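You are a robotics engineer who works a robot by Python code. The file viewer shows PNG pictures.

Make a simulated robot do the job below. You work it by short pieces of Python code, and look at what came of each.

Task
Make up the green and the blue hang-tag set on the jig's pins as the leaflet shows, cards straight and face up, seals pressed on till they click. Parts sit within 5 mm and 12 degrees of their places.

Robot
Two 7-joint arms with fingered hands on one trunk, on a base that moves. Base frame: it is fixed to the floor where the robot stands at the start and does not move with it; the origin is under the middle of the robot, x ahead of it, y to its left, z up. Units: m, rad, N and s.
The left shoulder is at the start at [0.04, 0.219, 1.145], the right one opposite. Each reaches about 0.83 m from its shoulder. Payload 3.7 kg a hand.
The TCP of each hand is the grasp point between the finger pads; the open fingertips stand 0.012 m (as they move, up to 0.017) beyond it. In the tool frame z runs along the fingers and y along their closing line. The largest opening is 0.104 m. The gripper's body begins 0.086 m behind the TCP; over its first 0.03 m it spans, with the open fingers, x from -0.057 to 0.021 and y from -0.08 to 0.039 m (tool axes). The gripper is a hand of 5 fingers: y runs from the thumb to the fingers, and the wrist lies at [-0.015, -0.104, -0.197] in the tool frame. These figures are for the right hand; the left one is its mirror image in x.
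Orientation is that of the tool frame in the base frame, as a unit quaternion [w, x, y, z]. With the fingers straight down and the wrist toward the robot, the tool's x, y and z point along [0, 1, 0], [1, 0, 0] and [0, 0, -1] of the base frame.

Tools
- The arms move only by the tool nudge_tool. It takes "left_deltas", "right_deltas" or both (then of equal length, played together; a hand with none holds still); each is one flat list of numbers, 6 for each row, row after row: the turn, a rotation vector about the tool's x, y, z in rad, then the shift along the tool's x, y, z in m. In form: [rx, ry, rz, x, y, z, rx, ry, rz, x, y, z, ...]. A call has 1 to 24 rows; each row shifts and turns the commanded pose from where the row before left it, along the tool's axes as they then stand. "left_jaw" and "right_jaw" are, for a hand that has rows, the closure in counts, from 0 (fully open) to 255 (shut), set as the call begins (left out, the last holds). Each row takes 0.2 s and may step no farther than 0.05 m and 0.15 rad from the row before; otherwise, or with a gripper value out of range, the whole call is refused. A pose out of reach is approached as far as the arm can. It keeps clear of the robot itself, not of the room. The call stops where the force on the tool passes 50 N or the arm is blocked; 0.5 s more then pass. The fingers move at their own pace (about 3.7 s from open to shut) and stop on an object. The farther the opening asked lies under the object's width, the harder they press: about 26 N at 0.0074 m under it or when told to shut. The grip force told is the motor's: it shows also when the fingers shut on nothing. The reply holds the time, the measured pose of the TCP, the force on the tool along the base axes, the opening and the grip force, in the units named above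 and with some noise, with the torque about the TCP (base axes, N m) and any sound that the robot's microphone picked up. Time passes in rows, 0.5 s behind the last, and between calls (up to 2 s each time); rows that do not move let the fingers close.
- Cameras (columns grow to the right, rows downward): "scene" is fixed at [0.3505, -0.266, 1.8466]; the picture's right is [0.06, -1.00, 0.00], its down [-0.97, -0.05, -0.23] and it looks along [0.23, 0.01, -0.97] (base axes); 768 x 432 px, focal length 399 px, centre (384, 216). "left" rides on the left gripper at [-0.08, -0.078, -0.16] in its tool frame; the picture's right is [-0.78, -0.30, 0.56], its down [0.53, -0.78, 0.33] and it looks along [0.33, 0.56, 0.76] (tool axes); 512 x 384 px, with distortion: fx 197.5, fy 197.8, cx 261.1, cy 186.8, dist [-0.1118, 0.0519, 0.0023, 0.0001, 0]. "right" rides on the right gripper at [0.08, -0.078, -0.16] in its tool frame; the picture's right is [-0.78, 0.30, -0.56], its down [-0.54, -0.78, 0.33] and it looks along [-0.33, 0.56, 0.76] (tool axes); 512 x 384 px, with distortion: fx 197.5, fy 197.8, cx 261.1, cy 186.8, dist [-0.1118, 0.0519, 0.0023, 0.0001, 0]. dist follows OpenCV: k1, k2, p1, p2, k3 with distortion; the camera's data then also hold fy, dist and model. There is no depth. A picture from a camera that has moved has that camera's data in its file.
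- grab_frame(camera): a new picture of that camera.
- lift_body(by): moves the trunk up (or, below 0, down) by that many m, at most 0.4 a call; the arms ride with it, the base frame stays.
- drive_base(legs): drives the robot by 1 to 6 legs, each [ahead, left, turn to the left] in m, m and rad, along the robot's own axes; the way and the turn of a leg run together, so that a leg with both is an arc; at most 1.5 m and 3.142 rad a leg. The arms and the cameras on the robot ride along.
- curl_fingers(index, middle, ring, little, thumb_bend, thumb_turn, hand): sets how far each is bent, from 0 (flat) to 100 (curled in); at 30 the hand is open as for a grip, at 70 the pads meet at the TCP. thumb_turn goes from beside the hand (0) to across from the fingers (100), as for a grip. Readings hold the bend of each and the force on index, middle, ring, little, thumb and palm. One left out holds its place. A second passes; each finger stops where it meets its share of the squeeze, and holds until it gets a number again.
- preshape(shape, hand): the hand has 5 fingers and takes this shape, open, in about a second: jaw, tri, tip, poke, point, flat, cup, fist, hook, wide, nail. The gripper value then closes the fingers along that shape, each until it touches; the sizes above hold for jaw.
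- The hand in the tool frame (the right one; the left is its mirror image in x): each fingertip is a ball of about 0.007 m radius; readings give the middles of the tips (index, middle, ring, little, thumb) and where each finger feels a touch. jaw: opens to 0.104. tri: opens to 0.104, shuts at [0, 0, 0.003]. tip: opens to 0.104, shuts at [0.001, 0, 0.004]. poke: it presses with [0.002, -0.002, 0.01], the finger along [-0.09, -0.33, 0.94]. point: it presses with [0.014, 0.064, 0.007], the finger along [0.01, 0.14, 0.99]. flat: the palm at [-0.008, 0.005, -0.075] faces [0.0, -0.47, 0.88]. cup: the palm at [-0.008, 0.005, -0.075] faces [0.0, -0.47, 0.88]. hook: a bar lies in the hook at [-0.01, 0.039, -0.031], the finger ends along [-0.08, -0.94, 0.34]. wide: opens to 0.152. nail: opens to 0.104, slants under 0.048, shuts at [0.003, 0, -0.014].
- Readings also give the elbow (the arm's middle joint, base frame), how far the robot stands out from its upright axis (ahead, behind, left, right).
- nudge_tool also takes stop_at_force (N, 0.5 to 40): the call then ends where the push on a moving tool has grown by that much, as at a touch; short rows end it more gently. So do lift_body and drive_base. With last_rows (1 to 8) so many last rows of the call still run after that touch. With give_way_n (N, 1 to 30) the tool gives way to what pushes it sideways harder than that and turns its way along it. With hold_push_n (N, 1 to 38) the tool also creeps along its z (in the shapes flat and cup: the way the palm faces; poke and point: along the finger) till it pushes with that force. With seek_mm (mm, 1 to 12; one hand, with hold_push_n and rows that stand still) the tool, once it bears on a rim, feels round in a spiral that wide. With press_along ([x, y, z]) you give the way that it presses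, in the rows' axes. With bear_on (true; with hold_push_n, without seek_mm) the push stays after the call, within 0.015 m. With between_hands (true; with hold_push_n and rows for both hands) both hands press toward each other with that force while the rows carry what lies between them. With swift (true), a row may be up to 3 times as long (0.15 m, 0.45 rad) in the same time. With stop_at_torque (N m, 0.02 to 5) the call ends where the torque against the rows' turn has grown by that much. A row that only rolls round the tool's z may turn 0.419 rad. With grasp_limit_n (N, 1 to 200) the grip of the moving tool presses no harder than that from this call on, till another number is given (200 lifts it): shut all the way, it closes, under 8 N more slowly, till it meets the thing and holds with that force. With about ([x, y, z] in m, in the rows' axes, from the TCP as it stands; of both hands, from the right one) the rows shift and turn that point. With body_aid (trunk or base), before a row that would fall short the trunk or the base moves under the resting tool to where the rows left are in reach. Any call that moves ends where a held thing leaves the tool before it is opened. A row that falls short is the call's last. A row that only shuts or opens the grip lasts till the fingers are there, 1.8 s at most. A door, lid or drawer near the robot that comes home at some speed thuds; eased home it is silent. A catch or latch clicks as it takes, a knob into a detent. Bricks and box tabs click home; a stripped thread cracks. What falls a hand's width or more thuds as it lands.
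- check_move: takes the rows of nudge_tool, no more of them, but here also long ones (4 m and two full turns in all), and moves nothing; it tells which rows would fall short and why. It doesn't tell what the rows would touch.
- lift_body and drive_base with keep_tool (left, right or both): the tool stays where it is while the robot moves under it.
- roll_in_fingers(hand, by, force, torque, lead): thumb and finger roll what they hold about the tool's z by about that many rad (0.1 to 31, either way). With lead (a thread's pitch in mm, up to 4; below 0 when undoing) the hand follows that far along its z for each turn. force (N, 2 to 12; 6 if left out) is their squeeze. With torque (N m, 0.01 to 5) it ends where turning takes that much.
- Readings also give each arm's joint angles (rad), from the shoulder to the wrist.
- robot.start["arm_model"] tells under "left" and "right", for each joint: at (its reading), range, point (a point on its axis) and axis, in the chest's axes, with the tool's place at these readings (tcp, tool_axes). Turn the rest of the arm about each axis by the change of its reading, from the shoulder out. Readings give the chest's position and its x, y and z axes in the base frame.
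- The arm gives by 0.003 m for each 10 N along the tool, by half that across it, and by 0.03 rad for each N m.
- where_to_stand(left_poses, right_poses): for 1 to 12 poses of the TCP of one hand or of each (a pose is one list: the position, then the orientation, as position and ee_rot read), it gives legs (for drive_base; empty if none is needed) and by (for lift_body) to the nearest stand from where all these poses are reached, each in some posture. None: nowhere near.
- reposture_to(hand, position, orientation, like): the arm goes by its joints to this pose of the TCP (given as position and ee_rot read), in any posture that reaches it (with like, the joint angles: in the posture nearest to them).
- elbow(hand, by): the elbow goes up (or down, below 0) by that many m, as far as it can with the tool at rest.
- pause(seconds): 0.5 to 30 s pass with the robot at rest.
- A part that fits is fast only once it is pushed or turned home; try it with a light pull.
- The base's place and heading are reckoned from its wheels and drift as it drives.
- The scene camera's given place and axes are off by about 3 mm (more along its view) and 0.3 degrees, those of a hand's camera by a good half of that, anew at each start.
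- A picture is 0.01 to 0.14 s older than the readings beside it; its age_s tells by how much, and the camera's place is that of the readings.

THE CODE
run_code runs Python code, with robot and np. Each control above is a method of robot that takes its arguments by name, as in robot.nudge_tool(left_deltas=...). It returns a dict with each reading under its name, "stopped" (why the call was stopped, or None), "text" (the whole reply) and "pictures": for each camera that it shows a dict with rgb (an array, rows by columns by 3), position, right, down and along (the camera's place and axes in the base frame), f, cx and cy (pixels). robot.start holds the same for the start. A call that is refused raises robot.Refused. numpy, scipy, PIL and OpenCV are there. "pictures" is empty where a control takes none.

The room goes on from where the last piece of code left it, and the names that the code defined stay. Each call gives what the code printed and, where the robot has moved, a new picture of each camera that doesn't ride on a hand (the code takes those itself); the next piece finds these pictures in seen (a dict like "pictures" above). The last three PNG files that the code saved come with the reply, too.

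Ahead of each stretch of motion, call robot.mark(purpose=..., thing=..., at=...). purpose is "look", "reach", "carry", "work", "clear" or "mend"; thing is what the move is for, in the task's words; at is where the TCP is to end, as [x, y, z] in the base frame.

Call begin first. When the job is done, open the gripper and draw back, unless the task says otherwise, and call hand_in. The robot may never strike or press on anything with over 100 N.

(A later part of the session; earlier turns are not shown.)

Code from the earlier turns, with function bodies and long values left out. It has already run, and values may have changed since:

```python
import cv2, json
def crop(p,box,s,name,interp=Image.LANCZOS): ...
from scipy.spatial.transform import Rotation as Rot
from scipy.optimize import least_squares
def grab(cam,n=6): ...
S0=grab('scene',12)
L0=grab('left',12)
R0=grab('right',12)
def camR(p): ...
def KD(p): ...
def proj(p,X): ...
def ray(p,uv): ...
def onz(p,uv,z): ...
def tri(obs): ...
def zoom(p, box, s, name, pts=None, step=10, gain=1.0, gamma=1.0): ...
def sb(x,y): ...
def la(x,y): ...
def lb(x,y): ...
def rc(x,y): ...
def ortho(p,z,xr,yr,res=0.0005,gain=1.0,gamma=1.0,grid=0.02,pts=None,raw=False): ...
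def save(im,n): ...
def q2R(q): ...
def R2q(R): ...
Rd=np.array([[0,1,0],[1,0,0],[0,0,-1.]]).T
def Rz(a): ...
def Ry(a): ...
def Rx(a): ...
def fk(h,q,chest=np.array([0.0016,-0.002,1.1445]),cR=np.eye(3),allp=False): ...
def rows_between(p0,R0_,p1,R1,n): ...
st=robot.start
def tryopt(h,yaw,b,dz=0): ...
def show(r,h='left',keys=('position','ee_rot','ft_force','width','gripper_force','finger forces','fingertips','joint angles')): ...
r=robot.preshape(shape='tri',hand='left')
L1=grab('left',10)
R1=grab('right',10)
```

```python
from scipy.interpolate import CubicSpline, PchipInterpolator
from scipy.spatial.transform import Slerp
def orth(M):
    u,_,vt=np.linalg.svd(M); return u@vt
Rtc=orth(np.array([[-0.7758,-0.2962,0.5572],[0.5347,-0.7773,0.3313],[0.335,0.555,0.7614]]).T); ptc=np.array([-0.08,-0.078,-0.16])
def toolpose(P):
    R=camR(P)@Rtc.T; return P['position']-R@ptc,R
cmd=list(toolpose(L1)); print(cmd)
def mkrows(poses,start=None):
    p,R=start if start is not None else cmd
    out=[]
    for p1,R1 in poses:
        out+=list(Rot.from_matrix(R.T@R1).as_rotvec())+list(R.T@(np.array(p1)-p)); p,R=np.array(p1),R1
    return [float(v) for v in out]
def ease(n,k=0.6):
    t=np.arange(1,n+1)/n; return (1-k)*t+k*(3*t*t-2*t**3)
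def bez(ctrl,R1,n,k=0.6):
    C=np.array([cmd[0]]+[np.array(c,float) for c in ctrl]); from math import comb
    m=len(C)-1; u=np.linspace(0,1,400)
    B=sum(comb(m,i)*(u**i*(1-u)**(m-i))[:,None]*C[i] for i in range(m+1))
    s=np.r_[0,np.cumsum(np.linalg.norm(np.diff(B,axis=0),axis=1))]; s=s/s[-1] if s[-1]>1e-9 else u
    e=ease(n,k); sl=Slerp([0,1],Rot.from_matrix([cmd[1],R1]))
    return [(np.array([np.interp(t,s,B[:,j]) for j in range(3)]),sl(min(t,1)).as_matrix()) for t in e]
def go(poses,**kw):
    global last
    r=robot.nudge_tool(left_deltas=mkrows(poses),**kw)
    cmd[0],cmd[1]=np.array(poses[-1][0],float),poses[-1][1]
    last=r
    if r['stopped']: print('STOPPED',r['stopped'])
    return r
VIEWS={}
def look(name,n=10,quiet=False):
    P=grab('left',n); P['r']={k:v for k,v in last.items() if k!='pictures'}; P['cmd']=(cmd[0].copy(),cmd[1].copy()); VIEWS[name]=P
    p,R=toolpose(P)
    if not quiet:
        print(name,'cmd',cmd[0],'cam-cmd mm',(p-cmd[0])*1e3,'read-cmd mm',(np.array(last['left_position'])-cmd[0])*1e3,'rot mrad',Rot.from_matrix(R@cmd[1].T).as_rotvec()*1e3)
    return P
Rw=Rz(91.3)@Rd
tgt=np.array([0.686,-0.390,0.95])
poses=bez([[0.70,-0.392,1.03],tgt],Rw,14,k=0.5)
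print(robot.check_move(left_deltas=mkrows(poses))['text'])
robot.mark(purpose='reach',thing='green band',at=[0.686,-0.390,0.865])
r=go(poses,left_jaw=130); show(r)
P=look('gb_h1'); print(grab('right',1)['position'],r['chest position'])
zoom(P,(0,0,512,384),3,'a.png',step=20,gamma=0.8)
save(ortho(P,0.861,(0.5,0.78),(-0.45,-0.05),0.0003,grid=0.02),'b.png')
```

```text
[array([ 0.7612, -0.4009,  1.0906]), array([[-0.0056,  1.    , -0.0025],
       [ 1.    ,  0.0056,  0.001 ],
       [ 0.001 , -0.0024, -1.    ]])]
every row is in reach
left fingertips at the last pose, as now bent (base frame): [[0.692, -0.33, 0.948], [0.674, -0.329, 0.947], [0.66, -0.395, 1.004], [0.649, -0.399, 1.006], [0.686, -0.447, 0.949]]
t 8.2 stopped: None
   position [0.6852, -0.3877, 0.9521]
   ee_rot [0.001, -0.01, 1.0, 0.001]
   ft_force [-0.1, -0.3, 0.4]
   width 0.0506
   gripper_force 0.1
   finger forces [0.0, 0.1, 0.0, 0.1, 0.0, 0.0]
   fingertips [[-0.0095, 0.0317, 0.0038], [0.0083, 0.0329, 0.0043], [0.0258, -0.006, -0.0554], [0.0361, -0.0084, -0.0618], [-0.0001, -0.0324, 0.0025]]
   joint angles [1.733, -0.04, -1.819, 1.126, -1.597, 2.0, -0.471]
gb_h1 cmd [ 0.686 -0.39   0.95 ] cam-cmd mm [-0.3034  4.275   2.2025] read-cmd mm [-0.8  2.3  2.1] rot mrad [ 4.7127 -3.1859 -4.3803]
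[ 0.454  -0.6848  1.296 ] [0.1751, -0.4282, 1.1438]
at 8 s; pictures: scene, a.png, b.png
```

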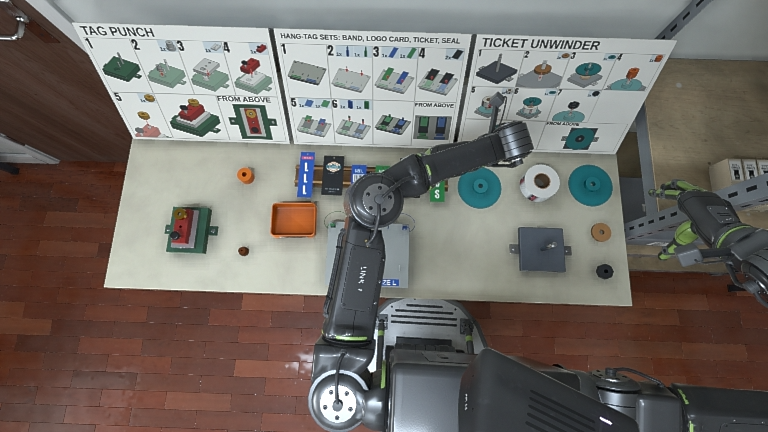

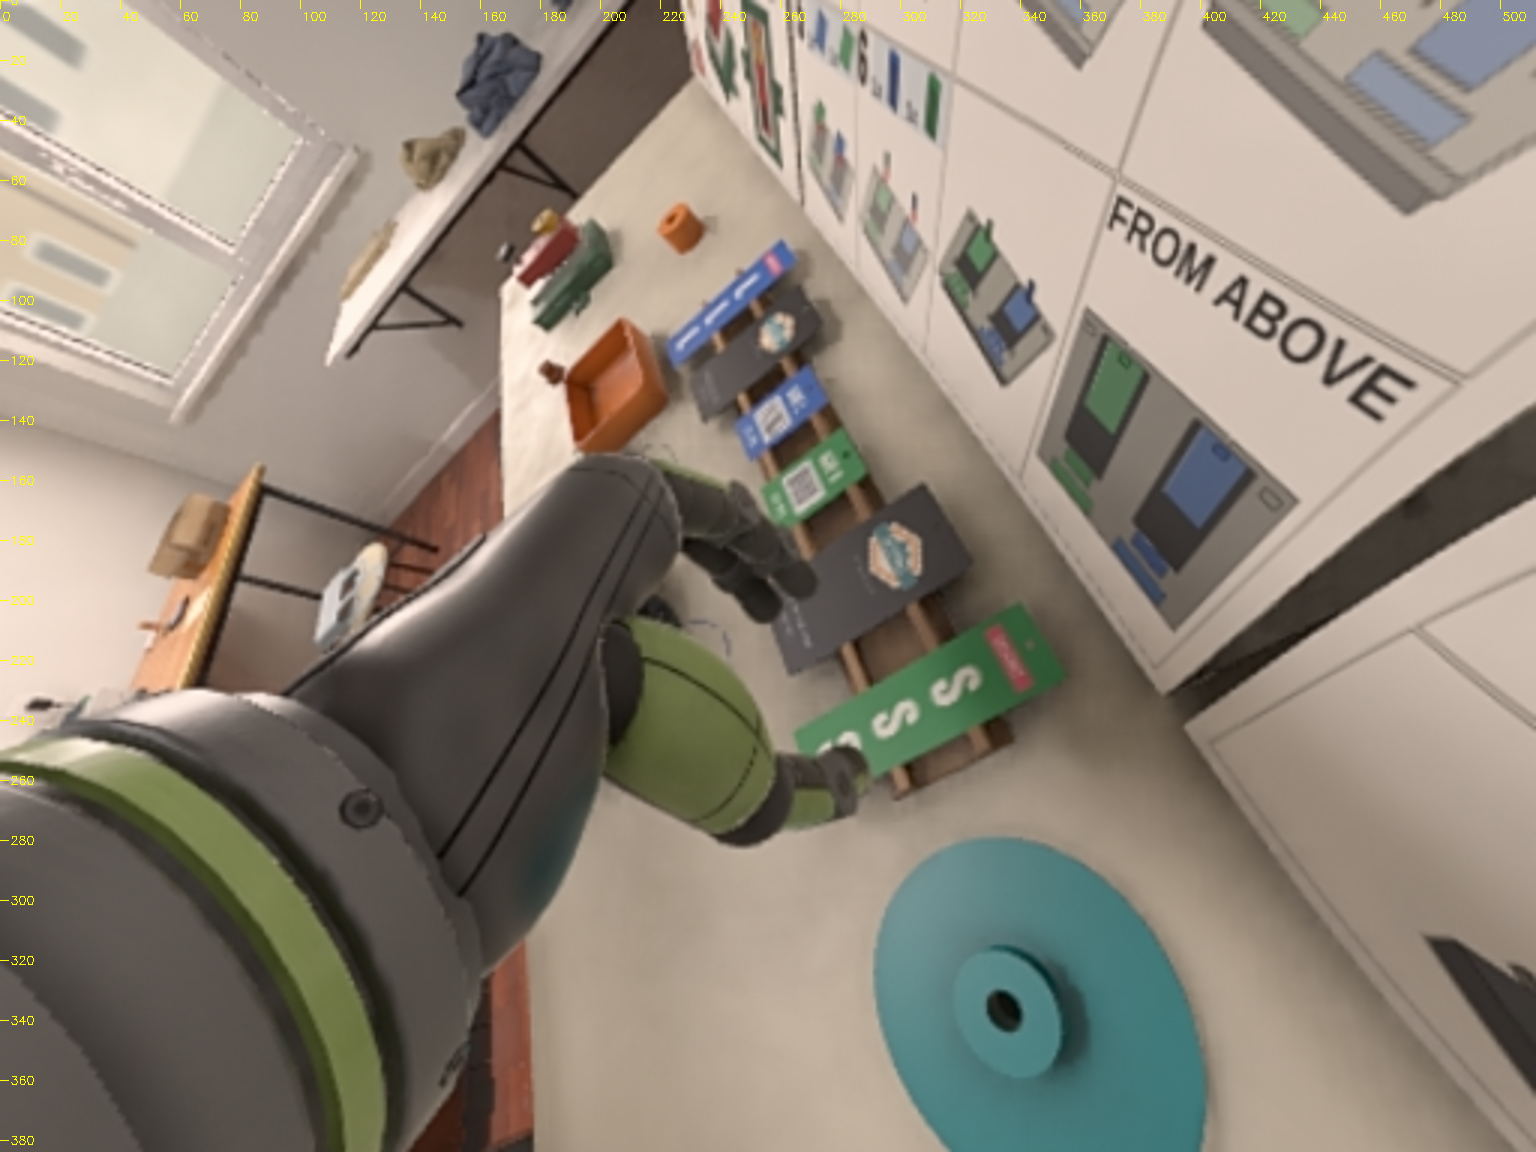

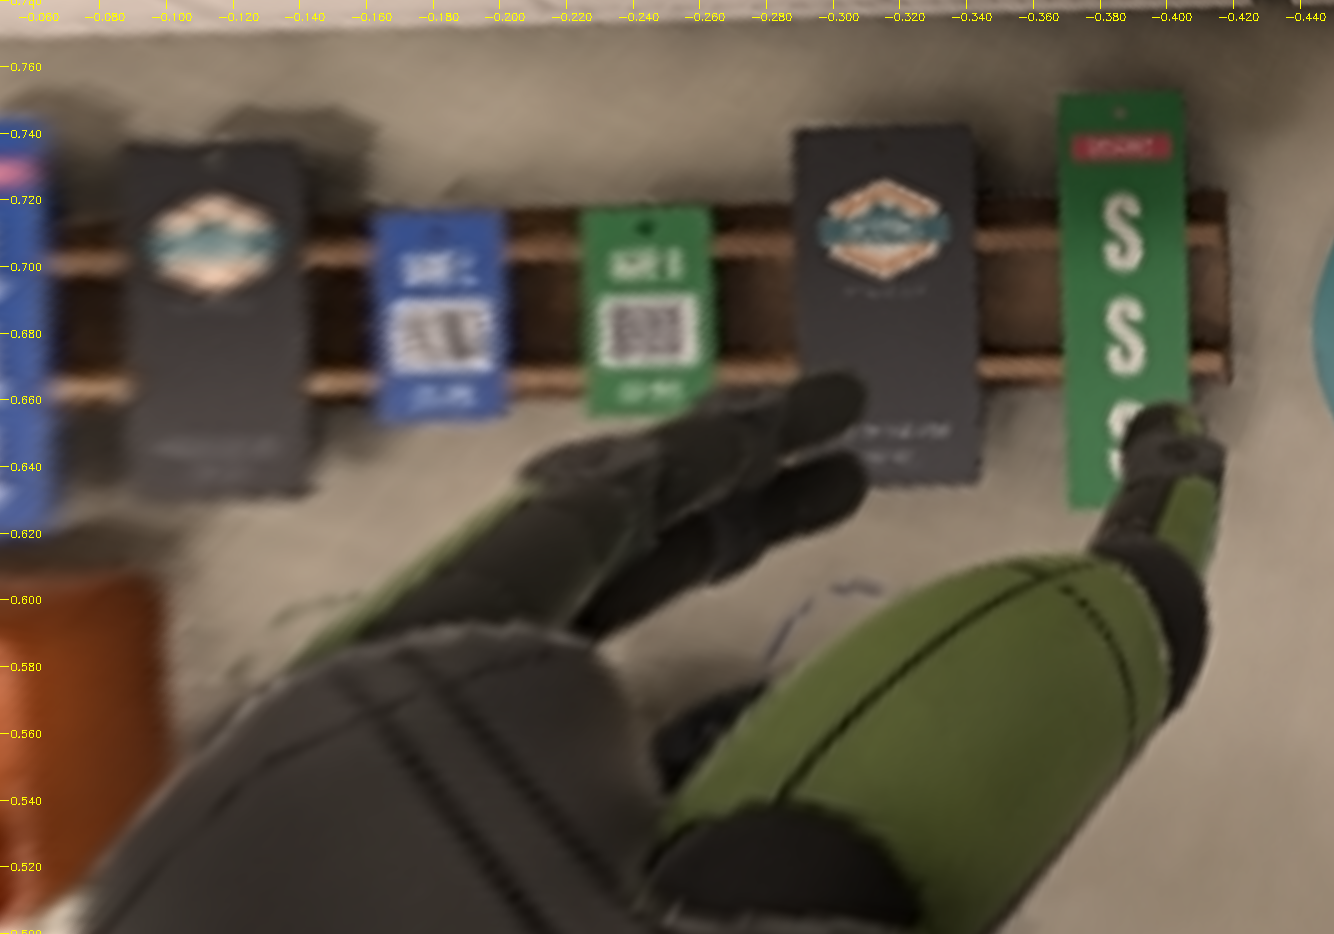

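```python
from scipy.ndimage import map_coordinates, gaussian_filter1d
def samp(P,uv):
    a=P['rgbf']; uv=np.asarray(uv)
    return np.stack([map_coordinates(a[...,c],[uv[...,1]-.5,uv[...,0]-.5],order=1,mode='nearest') for c in range(3)],-1)
def edgepts(P,A,B,w=4.0,trim=2.5,minc=18):
    A=np.array(A);B=np.array(B)
    if min(((np.array([A,B])-P['position'])@camR(P))[:,2])<0.03: return np.zeros((0,2))
    ab=proj(P,[A,B]); Lp=np.linalg.norm(ab[1]-ab[0])
    if Lp<2*trim+3 or Lp>900: return np.zeros((0,2))
    n=int(Lp); t=np.linspace(trim/Lp,1-trim/Lp,n)
    X=A+(B-A)*t[:,None]; uv=proj(P,X); tg=proj(P,X+(B-A)*1e-3)-uv; tg/=np.linalg.norm(tg,axis=1,keepdims=True); nm=np.c_[-tg[:,1],tg[:,0]]
    H,W=P['rgb'].shape[:2]
    ok=(uv[:,0]>5)&(uv[:,0]<W-5)&(uv[:,1]>5)&(uv[:,1]<H-5)
    if 'mask' in P: ok&=~P['mask'][np.clip(uv[:,1].astype(int),0,H-1),np.clip(uv[:,0].astype(int),0,W-1)]
    uv,nm,t=uv[ok],nm[ok],t[ok]
    if len(uv)<4: return np.zeros((0,2))
    s=np.arange(-w-2.5,w+2.51,0.125); prof=samp(P,uv[:,None]+nm[:,None]*s[None,:,None])
    g=np.linalg.norm(gaussian_filter1d(prof,4,axis=1,order=1),axis=2); g[:,np.abs(s)>w]=0
    k=g.argmax(1); off=[];good=[]
    for i in range(len(uv)):
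        j=k[i]; a=prof[i,max(j-16,0)];b=prof[i,min(j+16,len(s)-1)]; d=b-a; c=np.linalg.norm(d)
        f=(prof[i,j-16:j+17]-a)@d/max(c*c,1e-6)
        off.append(s[j]+2-np.trapezoid(f,dx=0.125) if hasattr(np,'trapezoid') else s[j]+2-np.trapz(f,dx=0.125)); good.append(c>minc)
    off=np.array(off);good=np.array(good)
    if good.sum()<4: return np.zeros((0,2))
    best=None;rs=np.random.RandomState(0);idx=np.where(good)[0]
    for _ in range(60):
        i,j=rs.choice(idx,2,replace=False)
        sl=(off[i]-off[j])/(t[i]-t[j])
        if abs(sl)>2*w: continue
        inl=good&(np.abs(off-off[i]-sl*(t-t[i]))<0.45)
        if best is None or inl.sum()>best.sum(): best=inl
    if best is None or best.sum()<max(4,0.35*len(uv)): return np.zeros((0,2))
    return (uv+nm*off[:,None])[best]
def lineres(P,uv,A,B,dc=None):
    d=(dc@camR(P).T) if dc is not None else ray(P,uv)
    n=np.cross(np.array(A)-P['position'],np.array(B)-P['position']); n/=np.linalg.norm(n)
    return d@n*P['f']
def rect(x,y,yaw,Lg,Wd,z):
    c=np.array([[1,1],[1,-1],[-1,-1],[-1,1]])*[Lg/2,Wd/2]
    return np.c_[c,np.zeros(4)]@Rz(yaw).T+[x,y,z]
def polymask(polys):
    m=np.zeros((384,512),np.uint8)
    for q in polys: cv2.fillPoly(m,[np.array(q,np.int32)],1)
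    return m>0
L1['mask']=polymask([[(230,250),(262,250),(292,264),(304,282),(304,299),(288,302),(230,285)]])
H1=VIEWS['gb_h1']
H1['mask']=polymask([[(200,148),(248,156),(276,190),(272,203),(255,212),(200,200)],[(200,205),(262,245),(288,245),(294,258),(286,278),(240,286)]])
SZ=dict(band=[0.125,0.037],logo=[0.107,0.053],tick=[0.063,0.038])
CARD=dict(bb=['band',0.678,-0.0495,1.3],l1=['logo',0.680,-0.119,1.3],bt=['tick',0.682,-0.186,1.3],gt=['tick',0.683,-0.248,1.3],l2=['logo',0.685,-0.319,1.3],gb=['band',0.687,-0.390,1.3])
# rough per-view offsets for the first edge search
V0={'S0':(S0,'scene',0,(0.005,0.004)),'L0':(L0,'left',0,(-0.002,0.002)),'R0':(R0,'right',0,(-0.002,0.002)),'L1':(L1,'left',1,(-0.001,-0.002)),'R1':(R1,'right',1,(0.002,0.005)),'H1':(H1,'left',1,(0.003,0.003))}
OBS=[]
for vn,(P,cam,aft,o) in V0.items():
    allp=[]
    for cn,(ty,x,y,yw) in CARD.items():
        C=rect(x+o[0],y+o[1],yw,*SZ[ty],0.861)
        for e in range(4):
            uv=edgepts(P,C[e],C[(e+1)%4],w=2.0)
            if len(uv): OBS.append((vn,cn,e,uv,ray(P,uv)@camR(P))); allp.append(uv)
    print(vn,len(allp),sum(map(len,allp)))
    if vn=='H1': zoom(P,(210,70,370,280),6,'a.png',pts=np.vstack(allp)[::3])
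def corr(P,m,odo=None):
    Q=dict(P); R=camR(P); pos=P['position']+R@m[:3]; R=R@Rot.from_rotvec(m[3:6]).as_matrix()
    if odo is not None:
        B=Rz(np.degrees(odo[2])); c=np.array([0.17,-0.42,0]); pos=B@(pos-c)+c+[odo[0],odo[1],0]; R=B@R
    Q['position']=pos;Q['right'],Q['down'],Q['along']=R.T; return Q
cn_=list(CARD);ty_=list(SZ)
def unpack(v):
    return dict(left=v[0:6],right=v[6:12],scene=v[12:18],odo=v[18:21],z=v[21],t=v[22],sz=v[23:29].reshape(3,2),c=v[29:47].reshape(6,3),bias=v[47:50])
def res(v,detail=False):
    u=unpack(v); Q={vn:corr(P,u[cam],None if aft else u['odo']) for vn,(P,cam,aft,o) in V0.items()}
    out=[]
    for vn,cn,e,uv,dc in OBS:
        c=u['c'][cn_.index(cn)];C=rect(c[0],c[1],np.degrees(c[2]),*u['sz'][ty_.index(CARD[cn][0])],u['z'])
        A,B=C[e].copy(),C[(e+1)%4].copy(); no=(A+B)/2-C.mean(0)
        if no@(Q[vn]['position']-A)>0: A[2]-=u['t'];B[2]-=u['t']
        rr=lineres(Q[vn],uv,A,B,dc)+u['bias'][['left','right','scene'].index(V0[vn][1])]*1e3
        out.append(rr if detail else rr/0.12/np.sqrt(len(rr)/2))
    if detail: return out
    sh=np.array([.0015,.0015,.0025,.003,.003,.003])
    out+=[u['left']/sh,u['right']/sh,u['scene']/(sh*1.8),u['odo']/[.005,.005,.01],[(u['t']-0.001)/0.0005],u['bias']/0.0002]
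    return np.concatenate(out)
v0=np.r_[np.zeros(21),0.861,0.001,np.ravel([SZ[t] for t in ty_]),np.ravel([[c[1],c[2],np.radians(c[3])] for c in CARD.values()]),0,0,0]
sol=least_squares(res,v0,x_scale=1e-3,loss='soft_l1')
u=unpack(sol.x); sd=unpack(np.sqrt(np.diag(np.linalg.inv(sol.jac.T@sol.jac))))
for k in u: print(k,np.round(u[k]*1e3,2).tolist(),'+-',np.round(sd[k]*1e3,2).tolist())
d=res(sol.x,True)
for vn in V0: print(vn,np.round([x.mean() for x,o in zip(d,OBS) if o[0]==vn],2))
```

```text
S0 24 559
L0 21 623
R0 24 440
L1 24 682
R1 6 264
H1 22 601
left [-6.24, -1.19, -4.23, -1.31, -4.7, -0.01] +- [1.94, 1.16, 2.69, 1.67, 1.32, 2.05]
right [-1.83, 9.47, 6.18, 33.48, -1.03, 5.54] +- [2.05, 2.17, 3.01, 2.83, 2.24, 2.36]
scene [0.49, 4.47, -5.86, 0.9, -4.82, 0.35] +- [2.39, 3.91, 3.77, 3.72, 2.34, 2.63]
odo [3.75, -10.27, 6.88] +- [1.22, 1.48, 0.91]
z 871.64 +- 3.83
t 0.81 +- 0.23
sz [[123.41, 37.08], [107.37, 53.29], [63.01, 36.47]] +- [[0.53, 0.31], [0.5, 0.35], [0.4, 0.35]]
c [[677.52, -48.28, 30.69], [679.6, -117.86, 27.85], [681.19, -184.94, 27.82], [682.25, -245.9, 4.44], [684.79, -316.98, 29.79], [686.82, -387.8, 30.14]] +- [[1.06, 1.24, 3.9], [0.88, 1.05, 3.96], [0.72, 0.88, 6.97], [0.59, 0.71, 7.23], [0.44, 0.49, 3.51], [0.32, 0.26, 3.3]]
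bias [0.01, 0.09, 0.04] +- [0.06, 0.05, 0.05]
S0 [-0.06 -0.01  0.23 -0.02  0.05  0.02  0.13  0.03  0.23  0.03 -0.38 -0.04  0.05 -0.03 -0.73 -0.61 -0.06 -0.21  0.17  0.14 -0.02  0.03  0.15 -0.03]
L0 [-0.19  0.04  0.22 -0.16 -0.03 -0.06 -0.01 -0.12  0.21 -0.2   2.17 -0.53 -0.01 -0.35 -0.87 -0.12 -0.01 -0.01 -0.08 -0.03  0.07]
R0 [ 1.95 -0.18 -0.84  0.22 -0.16 -0.15 -0.13  0.3  -0.05  0.28  0.55  0.44 -0.26  0.48 -2.16  0.8   0.03  0.48  0.04  0.07 -2.4  -1.3  -0.21 -0.46]
L1 [-0.04  0.17 -0.1   0.07  0.05 -0.07 -0.11 -0.28  0.26 -0.09  0.17  0.16  0.02  0.51  0.43  0.57 -0.02 -0.21 -0.07 -0.03 -0.07  0.04 -0.13  0.07]
R1 [-0.06  0.41 -0.07  0.22  0.06 -0.04]
H1 [ 0.13  0.01 -0.09  0.15  0.03  0.16  0.12 -0.05 -0.07  0.2   0.05  0.14 -0.97  0.32  0.19  0.04  0.01 -0.1  -0.01  0.14  0.02  0.08]
at 8 s; pictures: a.png
```

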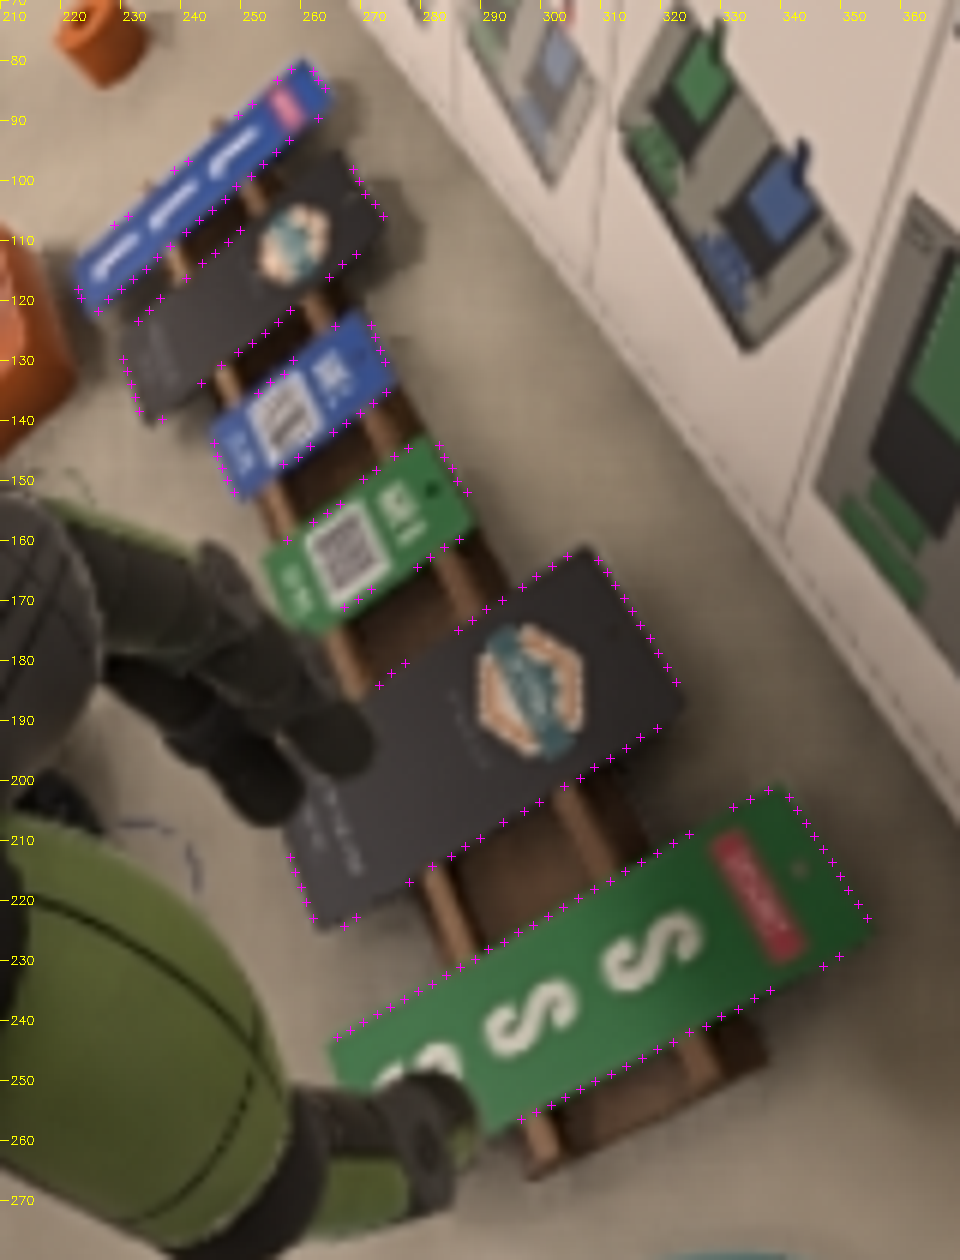

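```python
def toolcam(P):
    Q=dict(P);Q['position']=ptc.copy();Q['right'],Q['down'],Q['along']=Rtc.T; return Q
def ballpts(Q,c,rad=0.007,n=24):
    c=np.array(c);d=c-Q['position'];D=np.linalg.norm(d);d/=D;a=np.cross(d,[0,0,1.]);a/=np.linalg.norm(a);b=np.cross(d,a)
    t=np.linspace(0,2*np.pi,n,endpoint=False); return proj(Q,c+rad*(np.cos(t)[:,None]*a+np.sin(t)[:,None]*b))
L1['r']={'left_fingertips':[[-0.0095, 0.0583, 0.0024], [0.0096, 0.0584, 0.0036], [0.0244, -0.0073, -0.0525], [0.0372, -0.0096, -0.0551], [-0.0001, -0.0591, 0.0022]]}
L0['r']=st
ims=[]
for P in(L0,H1):
    Q=toolcam(P); ft=P['r']['left_fingertips']
    pts=np.vstack([ballpts(Q,ft[i],n=12) for i in(0,1,4)])
    ims.append(zoom(P,(225,160,310,305),8,None,pts=pts,gamma=0.6))
save(np.hstack(ims),'a.png')
Mx=np.diag([-1,1,1.]); Q=dict(R0);Q['position']=Mx@ptc;Q['right'],Q['down'],Q['along']=(Mx@Rtc@Mx).T
pts=np.vstack([ballpts(Q,st['right_fingertips'][i],n=12) for i in(0,1,4)])
save(np.hstack([zoom(R,(212,160,297,305),8,None,pts=pts,gamma=0.6) for R in(R0,R1)]),'b.png')
```

```text
at 8 s; pictures: a.png, b.png
```

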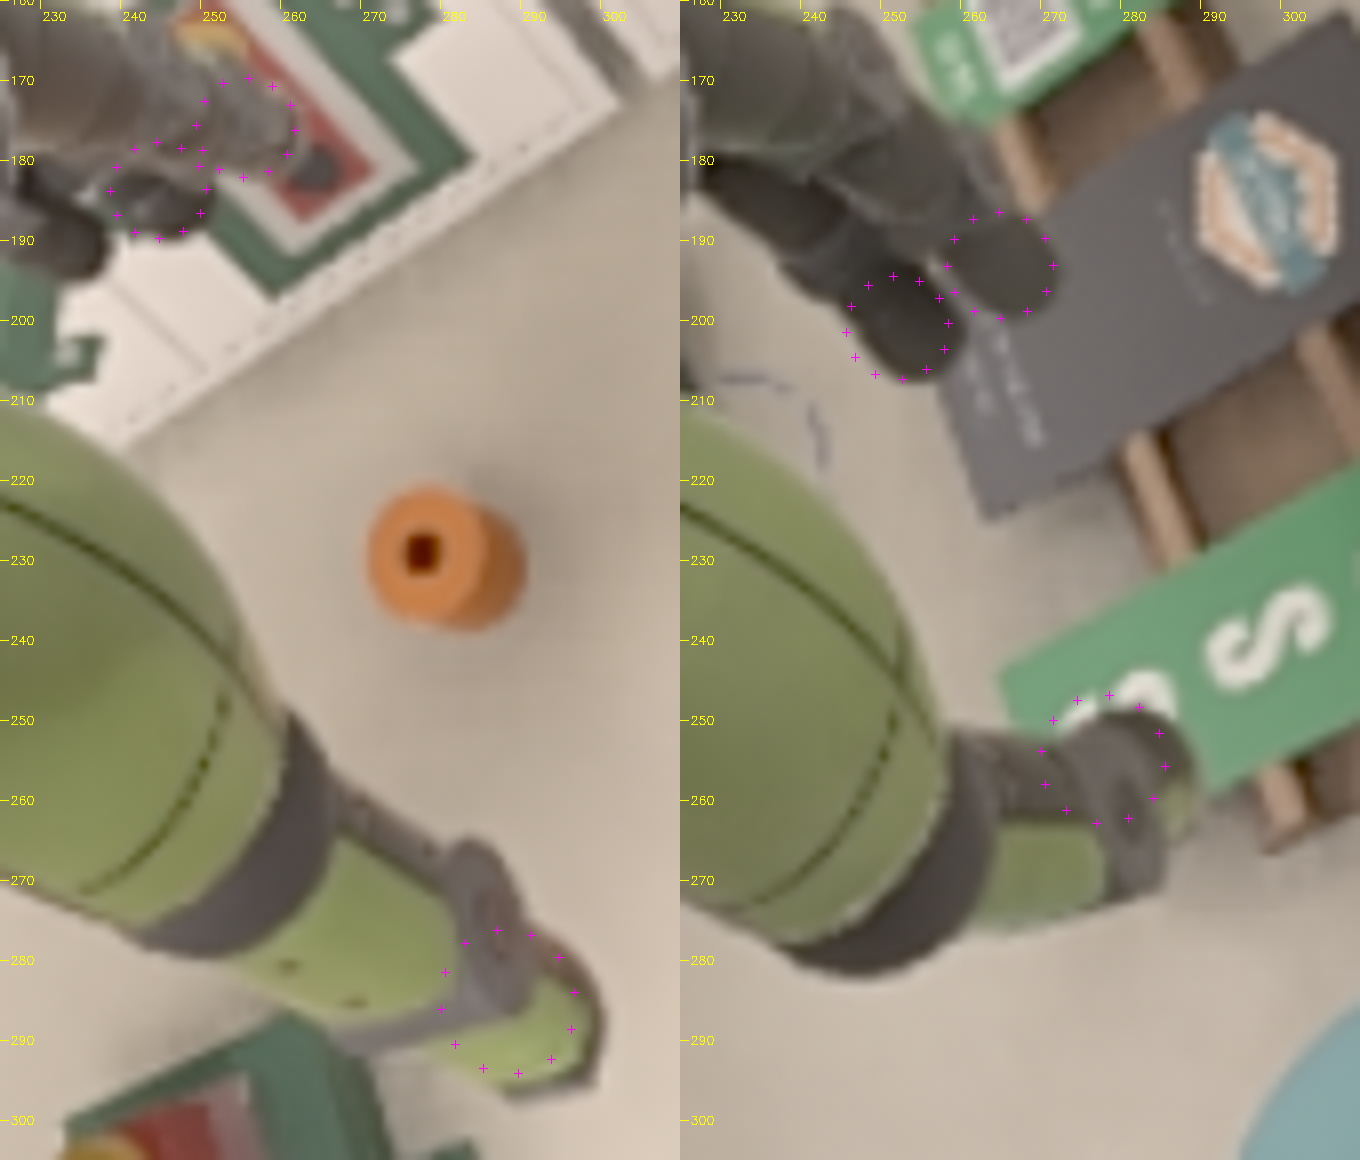

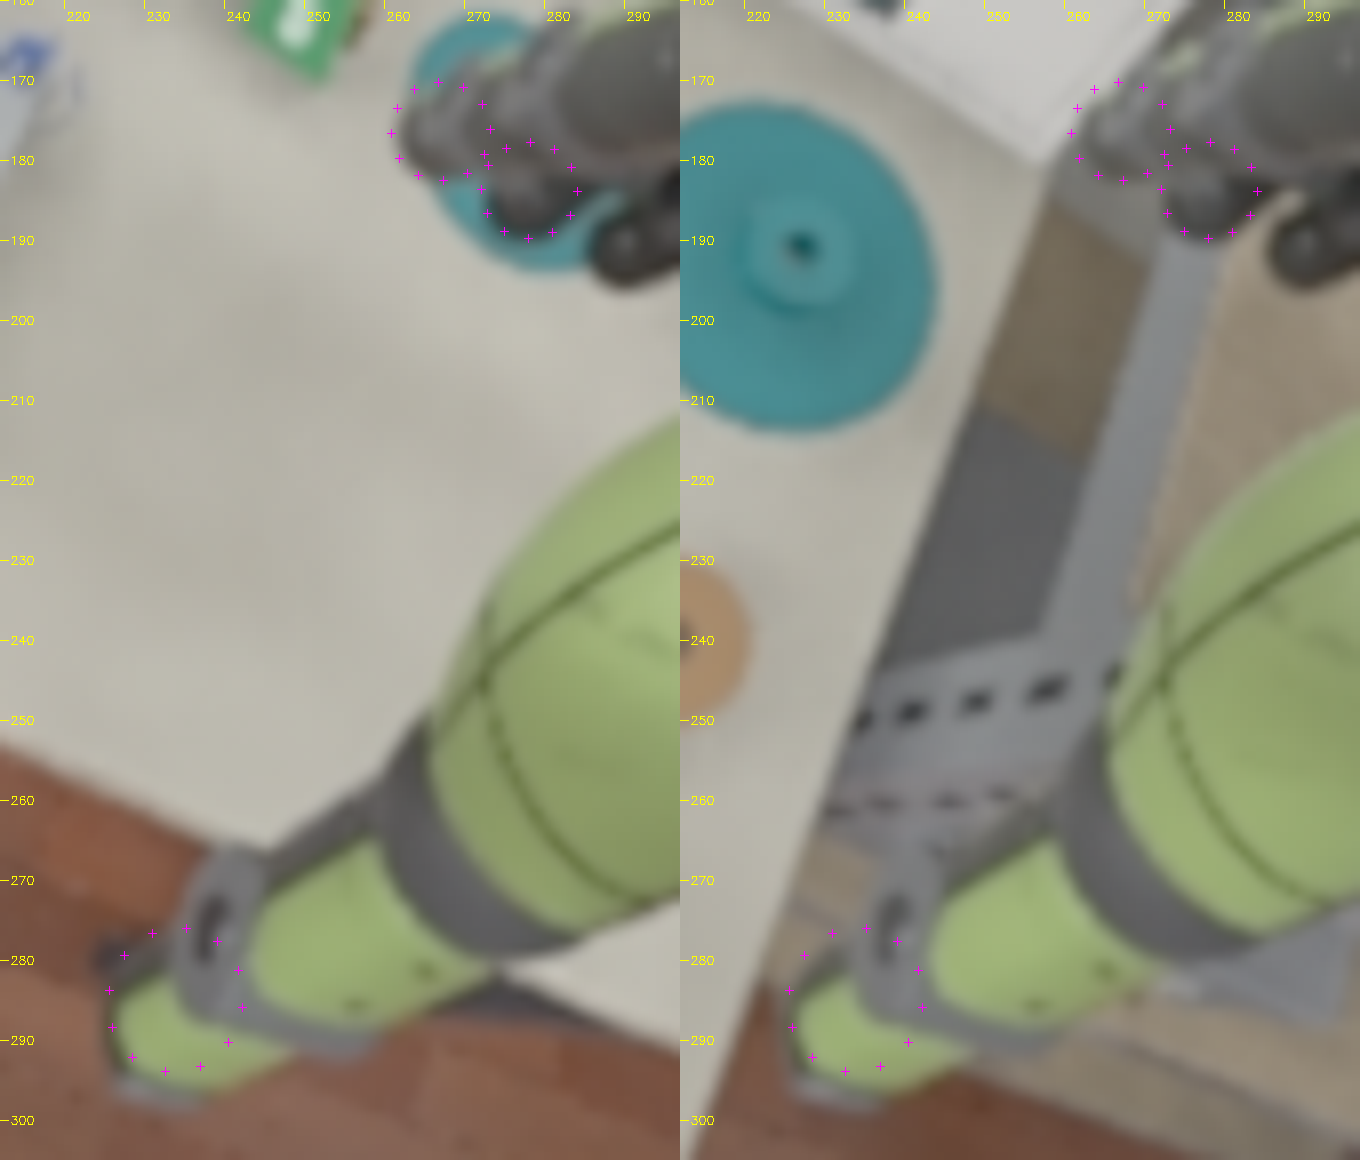

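```python
LB=np.array([0.7653,-0.0028,0.8552]); LU=np.array([0.9231,0.001,1.1091])-LB; LU/=np.linalg.norm(LU)
LR=np.array([0.9294,-0.4213,1.1091])-np.array([0.9231,0.001,1.1091]); LR-=LU*(LR@LU); LR/=np.linalg.norm(LR)
def patch(P,c,ea,eb,half,res):
    s=np.arange(-half,half+res/2,res); A,B=np.meshgrid(s,s)
    X=(c+A[...,None]*ea+B[...,None]*eb).reshape(-1,3)
    cz=((X-P['position'])@camR(P))
    if cz[:,2].min()<0.02 or (np.hypot(cz[:,0],cz[:,1])/cz[:,2]).max()>1.8: return None
    uv=proj(P,X); H,W=P['rgb'].shape[:2]
    if uv.min()<2 or uv[:,0].max()>W-2 or uv[:,1].max()>H-2: return None
    if 'hmask' in P and P['hmask'][uv[:,1].astype(int),uv[:,0].astype(int)].any(): return None
    if 'g' not in P: P['g']=P['rgbf'].mean(2).astype(np.float32)
    uv=(uv-.5).reshape(A.shape+(2,)).astype(np.float32)
    return cv2.remap(P['g'],uv[...,0],uv[...,1],cv2.INTER_CUBIC)
HAND=polymask([[(0,384),(0,238),(50,225),(92,226),(190,146),(225,148),(268,165),(280,195),(262,215),(250,222),(266,243),(290,240),(305,280),(303,302),(235,290),(196,270),(165,330),(140,384)]])
HANDR=np.roll(HAND[:,::-1],11,1); HANDR[:,:12]=False
for P in(L0,L1,H1): P['hmask']=HAND
for P in(R0,R1): P['hmask']=HANDR
def pixsize(P,c,ea,eb):
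    u=proj(P,[c,c+ea*1e-3,c+eb*1e-3]); J=(u[1:]-u[0]).T*1e3; return J
def blurto(im,C,res):
    C=C/res**2+np.eye(2)*0.15; n=int(np.ceil(2.5*np.sqrt(np.linalg.eigvalsh(C)[1]))); s=np.arange(-n,n+1); A,B=np.meshgrid(s,s); Ci=np.linalg.inv(C)
    k=np.exp(-.5*(Ci[0,0]*A*A+2*Ci[0,1]*A*B+Ci[1,1]*B*B)); return cv2.filter2D(im,-1,(k/k.sum()).astype(np.float32))
def match(Pr,P,c,ea,eb,half=0.016,srch=0.01,res=0.0005,c2=None,thr=0.9):
    c2=c if c2 is None else c2
    T=patch(Pr,c,ea,eb,half,res); I=patch(P,c2,ea,eb,half+srch,res)
    if T is None or I is None: return None
    Jr=np.linalg.inv(pixsize(Pr,c,ea,eb));J=np.linalg.inv(pixsize(P,c2,ea,eb))
    if np.linalg.svd(J)[1][0]>0.0045: return None
    D=0.45*(J@J.T-Jr@Jr.T); w,V=np.linalg.eigh(D)
    T=blurto(T,V@np.diag(np.maximum(w,0))@V.T,res); I=blurto(I,V@np.diag(np.maximum(-w,0))@V.T,res)
    m=cv2.matchTemplate(I,T,cv2.TM_CCOEFF_NORMED); j,i=np.unravel_index(m.argmax(),m.shape)
    if m.max()<thr or min(i,j)<1 or max(i,j)>m.shape[0]-2: return None
    f=m[j-1:j+2,i-1:i+2].astype(float); g=np.array([f[1,2]-f[1,0],f[2,1]-f[0,1]])/2
    hxy=(f[2,2]+f[0,0]-f[0,2]-f[2,0])/4; Hs=np.array([[f[1,2]+f[1,0]-2*f[1,1],hxy],[hxy,f[2,1]+f[0,1]-2*f[1,1]]])
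    ev=np.linalg.eigvalsh(-Hs)
    if ev[0]<0.004 or ev[0]<0.12*ev[1]: return None
    d=-np.linalg.solve(Hs,g); o=(np.array([i,j])+d-(m.shape[0]-1)/2)*res
    return proj(P,c2+o[0]*ea+o[1]*eb)[0],m.max()
VS={'S0':(S0,'scene',0),'L0':(L0,'left',0),'R0':(R0,'right',0),'L1':(L1,'left',1),'R1':(R1,'right',1),'H1':(H1,'left',1)}
cands=[(LB+a*LR+b*LU,LR,-LU,0.016) for a in np.arange(-0.2,0.84,0.03) for b in np.arange(0.02,0.29,0.03)]
ex,ey=np.eye(3)[:2]
for cn,(ty,x,y,yw) in CARD.items():
    for dx in dict(band=[-0.041,-0.011,0.02,0.045],logo=[0.024],tick=[-0.005])[ty]:
        cands.append((np.array([x+dx,y,0.861]),-ey,-ex,dict(band=0.012,logo=0.018,tick=0.013)[ty]))
TR=[]
for c,ea,eb,hf in cands:
    vis=[(np.linalg.svd(pixsize(P,c,ea,eb))[1][1]*(0.6 if cam=='right' else 1),vn) for vn,(P,cam,a) in VS.items() if patch(P,c,ea,eb,hf,0.004) is not None]
    if len(vis)<2: continue
    rn=max(vis)[1]; ob={rn:proj(VS[rn][0],c)[0]}
    if patch(VS[rn][0],c,ea,eb,hf*0.7,0.001).std()<9: continue
    for _,vn in vis:
        if vn==rn: continue
        m=match(VS[rn][0],VS[vn][0],c,ea,eb,hf)
        if m: ob[vn]=m[0]
    if len(ob)>=2: TR.append(dict(X=c.copy(),ea=ea,eb=eb,hf=hf,ref=rn,ob=ob,leaf=ea is LR))
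print(len(TR),{vn:sum(vn in t['ob'] for t in TR) for vn in VS})
```

```text
114 {'S0': 107, 'L0': 54, 'R0': 41, 'L1': 38, 'R1': 33, 'H1': 22}
at 8 s; pictures: none, as the robot has not moved
```

```python
import time
def viewcorr(P,m,w):
    # m: mount error in camera axes; w: per-view error in base axes
    Q=corr(P,m); R=Rot.from_rotvec(w[3:6]).as_matrix()@camR(Q); Q['position']=Q['position']+w[:3]; Q['right'],Q['down'],Q['along']=R.T; return Q
def BA(VS,TR,sv=(0.0015,0.004),iters=8,sig=0.2,sf=1e-5,extra=None,verbose=True):
    vns=list(VS); cams=['left','right','scene']; nc=21+6*len(vns)+3
    def cam_(v,vn):
        P,cam,aft=VS[vn]; i=vns.index(vn); k=cams.index(cam)
        Q=viewcorr(P,v[6*k:6*k+6],v[21+6*i:27+6*i]); Q['f']=P['f']*(1+v[nc-3+k]);Q['fy']=P.get('fy',P['f'])*(1+v[nc-3+k])
        return Q if aft else corr(Q,np.zeros(6),v[18:21])
    sh=np.array([.0012,.0012,.0025,.003,.003,.003])
    pri=np.r_[sh,sh,sh*1.8,.006,.006,.01,np.ravel([[sv[0]]*3+[sv[1]]*3 if VS[n][1]!='scene' else [1e-6]*6 for n in vns]),[sf]*3]
    v=np.zeros(nc); X=np.array([t['X'] for t in TR]); N=nc+3*len(TR)
    idx={vn:np.array([i for i,t in enumerate(TR) if vn in t['ob']],int) for vn in vns}
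    ob={vn:np.array([TR[i]['ob'][vn] for i in idx[vn]]) for vn in vns}
    for it in range(iters):
        H=np.zeros((N,N));g=np.zeros(N); H[np.arange(nc),np.arange(nc)]=1/pri**2; g[:nc]=v/pri**2
        H[np.arange(nc,N),np.arange(nc,N)]=1/0.05**2; rms={}
        for vn in vns:
            I=idx[vn]
            if len(I)==0: continue
            Q=cam_(v,vn); u0=proj(Q,X[I]); e=u0-ob[vn]; en=np.linalg.norm(e,axis=1); rms[vn]=round(float(np.median(en)),2)
            w=1/sig**2/(1+(en/(2*sig*(1 if it>2 else 6)))**2)
            k=cams.index(VS[vn][1]); i=vns.index(vn); cols=list(range(6*k,6*k+6))+[18,19,20]+list(range(21+6*i,27+6*i))+[nc-3+k]
            Jc=np.zeros((len(I),2,len(cols)))
            for a,cc in enumerate(cols):
                v2=v.copy();v2[cc]+=1e-6; Jc[:,:,a]=(proj(cam_(v2,vn),X[I])-u0)/1e-6
            Jx=np.stack([(proj(Q,X[I]+1e-6*np.eye(3)[a])-u0)/1e-6 for a in range(3)],2)
            H[np.ix_(cols,cols)]+=np.einsum('n,nia,nib->ab',w,Jc,Jc); g[cols]+=np.einsum('n,nia,ni->a',w,Jc,e)
            for n,j in enumerate(I):
                s=slice(nc+3*j,nc+3*j+3); H[s,s]+=w[n]*Jx[n].T@Jx[n]; B=w[n]*Jc[n].T@Jx[n]; H[cols,s]+=B; H[s,cols]+=B.T; g[s]+=w[n]*Jx[n].T@e[n]
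        d=-np.linalg.solve(H,g); v+=d[:nc]; X+=d[nc:].reshape(-1,3)
    C=np.sqrt(np.diag(np.linalg.inv(H)))
    if verbose:
        print('median px',rms)
        for k,n in enumerate(cams): print(n,np.round(v[6*k:6*k+6]*1e3,1),'+-',np.round(C[6*k:6*k+6]*1e3,1))
        print('odo',np.round(v[18:21]*1e3,1),'f',v[-3:],C[nc-3:nc])
        for i,n in enumerate(vns): print(n,np.round(v[21+6*i:27+6*i]*1e3,1))
    return v,X,{vn:cam_(v,vn) for vn in vns},C
for sv,sf in(((0.0001,0.0002),1e-5),((0.0015,0.004),1e-5),((0.0015,0.004),0.005)):
    t0=time.time(); v,X,QS,C=BA(VS,TR,sv,sf=sf)
    cz=np.array([x for x,t in zip(X,TR) if not t['leaf']]); print('card z',np.median(cz[:,2]),cz[:,2],time.time()-t0,'\n')
```

```text
median px {'S0': 0.06, 'L0': 0.05, 'R0': 0.08, 'L1': 0.08, 'R1': 0.08, 'H1': 0.05}
left [-3.6  0.9  1.2 -0.2  0.   2.2] +- [0.7 0.5 1.  1.4 1.7 1.5]
right [-2.1  0.   1.9  6.3  1.9 -3.9] +- [0.8 0.9 1.1 1.8 0.9 1.6]
scene [ 0.1  0.6 -2.  -5.  -2.8  0.8] +- [1.2 1.5 1.8 1.7 1.2 1.9]
odo [ 3.5 -7.   4.9] f [-0. -0. -0.] [0. 0. 0.]
S0 [-0. -0.  0.  0.  0. -0.]
L0 [ 0.  -0.2 -0.  -0.2 -0.  -0.1]
R0 [-0.   0.2  0.   0.2 -0.1  0.3]
L1 [-0.   0.2  0.   0.2 -0.   0.1]
R1 [ 0.  -0.1 -0.1 -0.2  0.1 -0.3]
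H1 [-0. -0. -0. -0.  0.  0.]
card z 0.8641596439115615 [0.863  0.8631 0.8637 0.8638 0.8638 0.8648 0.8645 0.8645 0.865  0.8653] 0.18235111236572266 

median px {'S0': 0.04, 'L0': 0.03, 'R0': 0.06, 'L1': 0.04, 'R1': 0.06, 'H1': 0.06}
left [-0.7  0.4  1.   0.1 -1.9  0.4] +- [1.  0.9 1.5 2.3 2.3 2.3]
right [-0.4 -0.3  0.8  0.1  0.6 -1.3] +- [1.  1.1 1.6 2.5 2.3 2.4]
scene [ 0.8  1.3 -4.2 -4.2 -0.7  0.5] +- [1.6 1.7 2.7 2.1 2.  2.8]
odo [ 2.8 -3.6  4.2] f [ 0. -0. -0.] [0. 0. 0.]
S0 [-0. -0.  0.  0.  0. -0.]
L0 [ 0.4 -0.5 -0.4 -0.5 -0.9  0.9]
R0 [ 0.5  0.7  0.1 -0.4 -0.6  1.9]
L1 [ 0.5  1.2  0.6  1.5 -0.8 -0.4]
R1 [-0.2 -0.1 -0.5 -1.7  0.7 -0.5]
H1 [-0.5 -0.9 -0.1 -0.1  1.9 -0. ]
card z 0.86186210127553 [0.8615 0.8616 0.8619 0.8619 0.8618 0.8622 0.8618 0.8618 0.8621 0.8622] 0.17537903785705566 

median px {'S0': 0.05, 'L0': 0.03, 'R0': 0.05, 'L1': 0.04, 'R1': 0.06, 'H1': 0.06}
left [-0.7  0.4  0.9  0.1 -1.7  0.4] +- [1.  0.9 1.5 2.3 2.3 2.3]
right [-0.3 -0.2  0.7 -0.1  0.6 -1.4] +- [1.1 1.1 1.9 2.5 2.3 2.4]
scene [ 0.9  1.3 -2.8 -4.2 -0.7  0.7] +- [1.6 1.7 3.2 2.2 2.  2.8]
odo [ 2.4 -3.2  4.4] f [ 0.001  -0.0007 -0.0028] [0.0031 0.003  0.0031]
S0 [-0. -0.  0.  0.  0. -0.]
L0 [ 0.4 -0.3 -0.3 -0.1 -1.1  0.9]
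R0 [ 0.4  0.6  0.1 -0.4 -0.5  1.8]
L1 [ 0.5  1.2  0.7  1.2 -0.7 -0.3]
R1 [-0.1 -0.2 -0.4 -2.   0.9 -0.4]
H1 [-0.5 -0.9 -0.2 -0.3  1.6 -0.3]
card z 0.8611203726282 [0.8606 0.8607 0.8611 0.8611 0.861  0.8615 0.8611 0.8612 0.8615 0.8616] 0.18266034126281738
at 8 s; pictures: none, as the robot has not moved
```

```python
v,X,QS,C=BA(VS,TR,(0.0012,0.003),verbose=False); vBA=v
for t,x in zip(TR,X): t['Xs']=x
CH=np.array([0.1763,-0.4282,1.1443]); CR=orth(np.array(last['chest axes']).T)
q0=np.array(last['left_joint angles']); print(fk('left',q0,CH,CR)[0],last['left_position'],last['left_elbow'])
def ik(p,R,q3,qi,ch=CH):
    def f(x):
        q=np.r_[x[:2],q3,x[2:]];P,O=fk('left',q,ch,CR); return np.r_[P-p,0.3*Rot.from_matrix(O@R.T).as_rotvec()]
    s=least_squares(f,np.r_[qi[:2],qi[3:]]); q=np.r_[s.x[:2],q3,s.x[2:]]; return q,np.linalg.norm(s.fun),fk('left',q,ch,CR,True)[2][3]
for dz in(0,0.06):
  for p in[(0.688,-0.388,0.866),(0.688,-0.388,0.91),(0.686,-0.317,0.866),(0.68,-0.047,0.866),(0.49,-0.172,0.885),(0.49,-0.272,0.885),(0.547,-0.31,0.89)]:
    print(dz,p)
    for q3 in(-1.4,-1.8,-2.2):
        q,e,el=ik(np.array(p),Rw,q3,q0,CH+[0,0,dz]); print('    ',np.round(q,2),round(e,4),np.round(el,2))
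```

```text
[ 0.684  -0.3853  0.9538] [0.6852, -0.3877, 0.9521] [0.5279, -0.238, 1.1936]
0 (0.688, -0.388, 0.866)
     [ 1.3  -0.06 -1.4   1.04 -2.23  2.15 -0.58] 0.0 [ 0.52 -0.24  1.06]
     [ 1.52 -0.07 -1.8   1.04 -1.78  1.93 -0.47] 0.0 [ 0.53 -0.25  1.13]
     [ 1.73 -0.16 -2.2   1.04 -1.36  1.69 -0.47] 0.0 [ 0.52 -0.27  1.18]
0 (0.688, -0.388, 0.91)
     [ 1.39 -0.05 -1.4   1.08 -2.15  2.21 -0.57] 0.0 [ 0.52 -0.24  1.09]
     [ 1.62 -0.06 -1.8   1.08 -1.7   1.98 -0.47] 0.0 [ 0.53 -0.24  1.16]
     [ 1.84 -0.16 -2.2   1.08 -1.29  1.72 -0.49] 0.0 [ 0.52 -0.27  1.22]
0 (0.686, -0.317, 0.866)
     [ 1.29  0.17 -1.4   1.28 -2.21  2.17 -0.58] 0.0 [ 0.52 -0.17  1.06]
     [ 1.54  0.16 -1.8   1.28 -1.81  1.92 -0.45] 0.0 [ 0.53 -0.17  1.13]
     [ 1.78  0.05 -2.2   1.28 -1.44  1.64 -0.44] 0.0 [ 0.53 -0.21  1.2 ]
0 (0.68, -0.047, 0.866)
     [ 1.28  0.85 -1.4   1.55 -2.27  1.93 -0.94] 0.0 [0.43 0.02 1.08]
     [ 1.55  0.84 -1.8   1.55 -2.06  1.77 -0.83] 0.0 [0.44 0.02 1.14]
     [ 1.8   0.76 -2.2   1.55 -1.85  1.57 -0.75] 0.0 [0.45 0.   1.19]
0 (0.49, -0.172, 0.885)
     [ 1.18  0.82 -1.4   2.32 -1.91  2.31 -0.11] 0.0 [0.43 0.01 1.06]
     [ 1.55  0.81 -1.8   2.32 -1.77  2.05 -0.02] 0.0 [0.45 0.01 1.13]
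     [ 1.9   0.69 -2.2   2.32 -1.65  1.74  0.02] 0.0 [ 0.46 -0.02  1.22]
0 (0.49, -0.272, 0.885)
     [ 1.17  0.44 -1.4   2.17 -1.78  2.41  0.17] 0.0 [ 0.49 -0.09  1.03]
     [ 1.57  0.43 -1.8   2.17 -1.57  2.01  0.22] 0.0 [ 0.51 -0.09  1.14]
     [ 1.97  0.26 -2.2   2.17 -1.38  1.57  0.18] 0.0 [ 0.5  -0.14  1.26]
0 (0.547, -0.31, 0.89)
     [ 1.23  0.32 -1.4   1.91 -1.87  2.38 -0.02] 0.0 [ 0.5  -0.13  1.05]
     [ 1.61  0.31 -1.8   1.91 -1.58  2.    0.05] 0.0 [ 0.52 -0.13  1.15]
     [ 1.97  0.14 -2.2   1.91 -1.32  1.58 -0.  ] 0.0 [ 0.51 -0.18  1.26]
0.06 (0.688, -0.388, 0.866)
     [ 1.19 -0.09 -1.4   0.95 -2.35  2.06 -0.61] 0.0 [ 0.51 -0.25  1.09]
     [ 1.39 -0.1  -1.8   0.95 -1.89  1.87 -0.49] 0.0 [ 0.52 -0.26  1.14]
     [ 1.58 -0.18 -2.2   0.95 -1.47  1.65 -0.46] 0.0 [ 0.52 -0.28  1.2 ]
0.06 (0.688, -0.388, 0.91)
     [ 1.27 -0.07 -1.4   1.02 -2.27  2.13 -0.59] 0.0 [ 0.52 -0.25  1.11]
     [ 1.49 -0.07 -1.8   1.02 -1.81  1.92 -0.47] 0.0 [ 0.53 -0.25  1.17]
     [ 1.69 -0.17 -2.2   1.02 -1.39  1.68 -0.46] 0.0 [ 0.52 -0.27  1.23]
0.06 (0.686, -0.317, 0.866)
     [ 1.17  0.14 -1.4   1.2  -2.33  2.08 -0.61] 0.0 [ 0.51 -0.18  1.08]
     [ 1.41  0.13 -1.8   1.2  -1.92  1.86 -0.46] 0.0 [ 0.53 -0.18  1.15]
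     [ 1.63  0.03 -2.2   1.2  -1.54  1.6  -0.42] 0.0 [ 0.53 -0.21  1.21]
0.06 (0.68, -0.047, 0.866)
     [ 1.16  0.81 -1.4   1.47 -2.34  1.82 -0.91] 0.0 [0.43 0.01 1.11]
     [ 1.42  0.8  -1.8   1.47 -2.12  1.67 -0.79] 0.0 [0.44 0.01 1.16]
     [ 1.66  0.72 -2.2   1.47 -1.91  1.48 -0.7 ] 0.0 [ 0.46 -0.01  1.22]
0.06 (0.49, -0.172, 0.885)
     [ 0.98  0.8  -1.4   2.25 -2.16  2.25 -0.2 ] 0.0 [0.41 0.01 1.08]
     [ 1.34  0.8  -1.8   2.25 -1.98  2.02 -0.04] 0.0 [0.44 0.01 1.15]
     [ 1.69  0.68 -2.2   2.25 -1.83  1.73  0.06] 0.0 [ 0.47 -0.02  1.22]
0.06 (0.49, -0.272, 0.885)
     [ 0.97  0.45 -1.4   2.11 -2.08  2.39  0.02] 0.0 [ 0.46 -0.09  1.04]
     [ 1.36  0.44 -1.8   2.11 -1.79  2.04  0.19] 0.0 [ 0.5  -0.09  1.14]
     [ 1.74  0.27 -2.2   2.11 -1.57  1.61  0.24] 0.0 [ 0.52 -0.14  1.25]
0.06 (0.547, -0.31, 0.89)
     [ 1.06  0.31 -1.4   1.85 -2.11  2.34 -0.12] 0.0 [ 0.48 -0.13  1.06]
     [ 1.42  0.3  -1.8   1.85 -1.76  2.    0.04] 0.0 [ 0.52 -0.13  1.16]
     [ 1.78  0.14 -2.2   1.85 -1.48  1.59  0.06] 0.0 [ 0.53 -0.18  1.26]
at 8 s; pictures: none, as the robot has not moved
```

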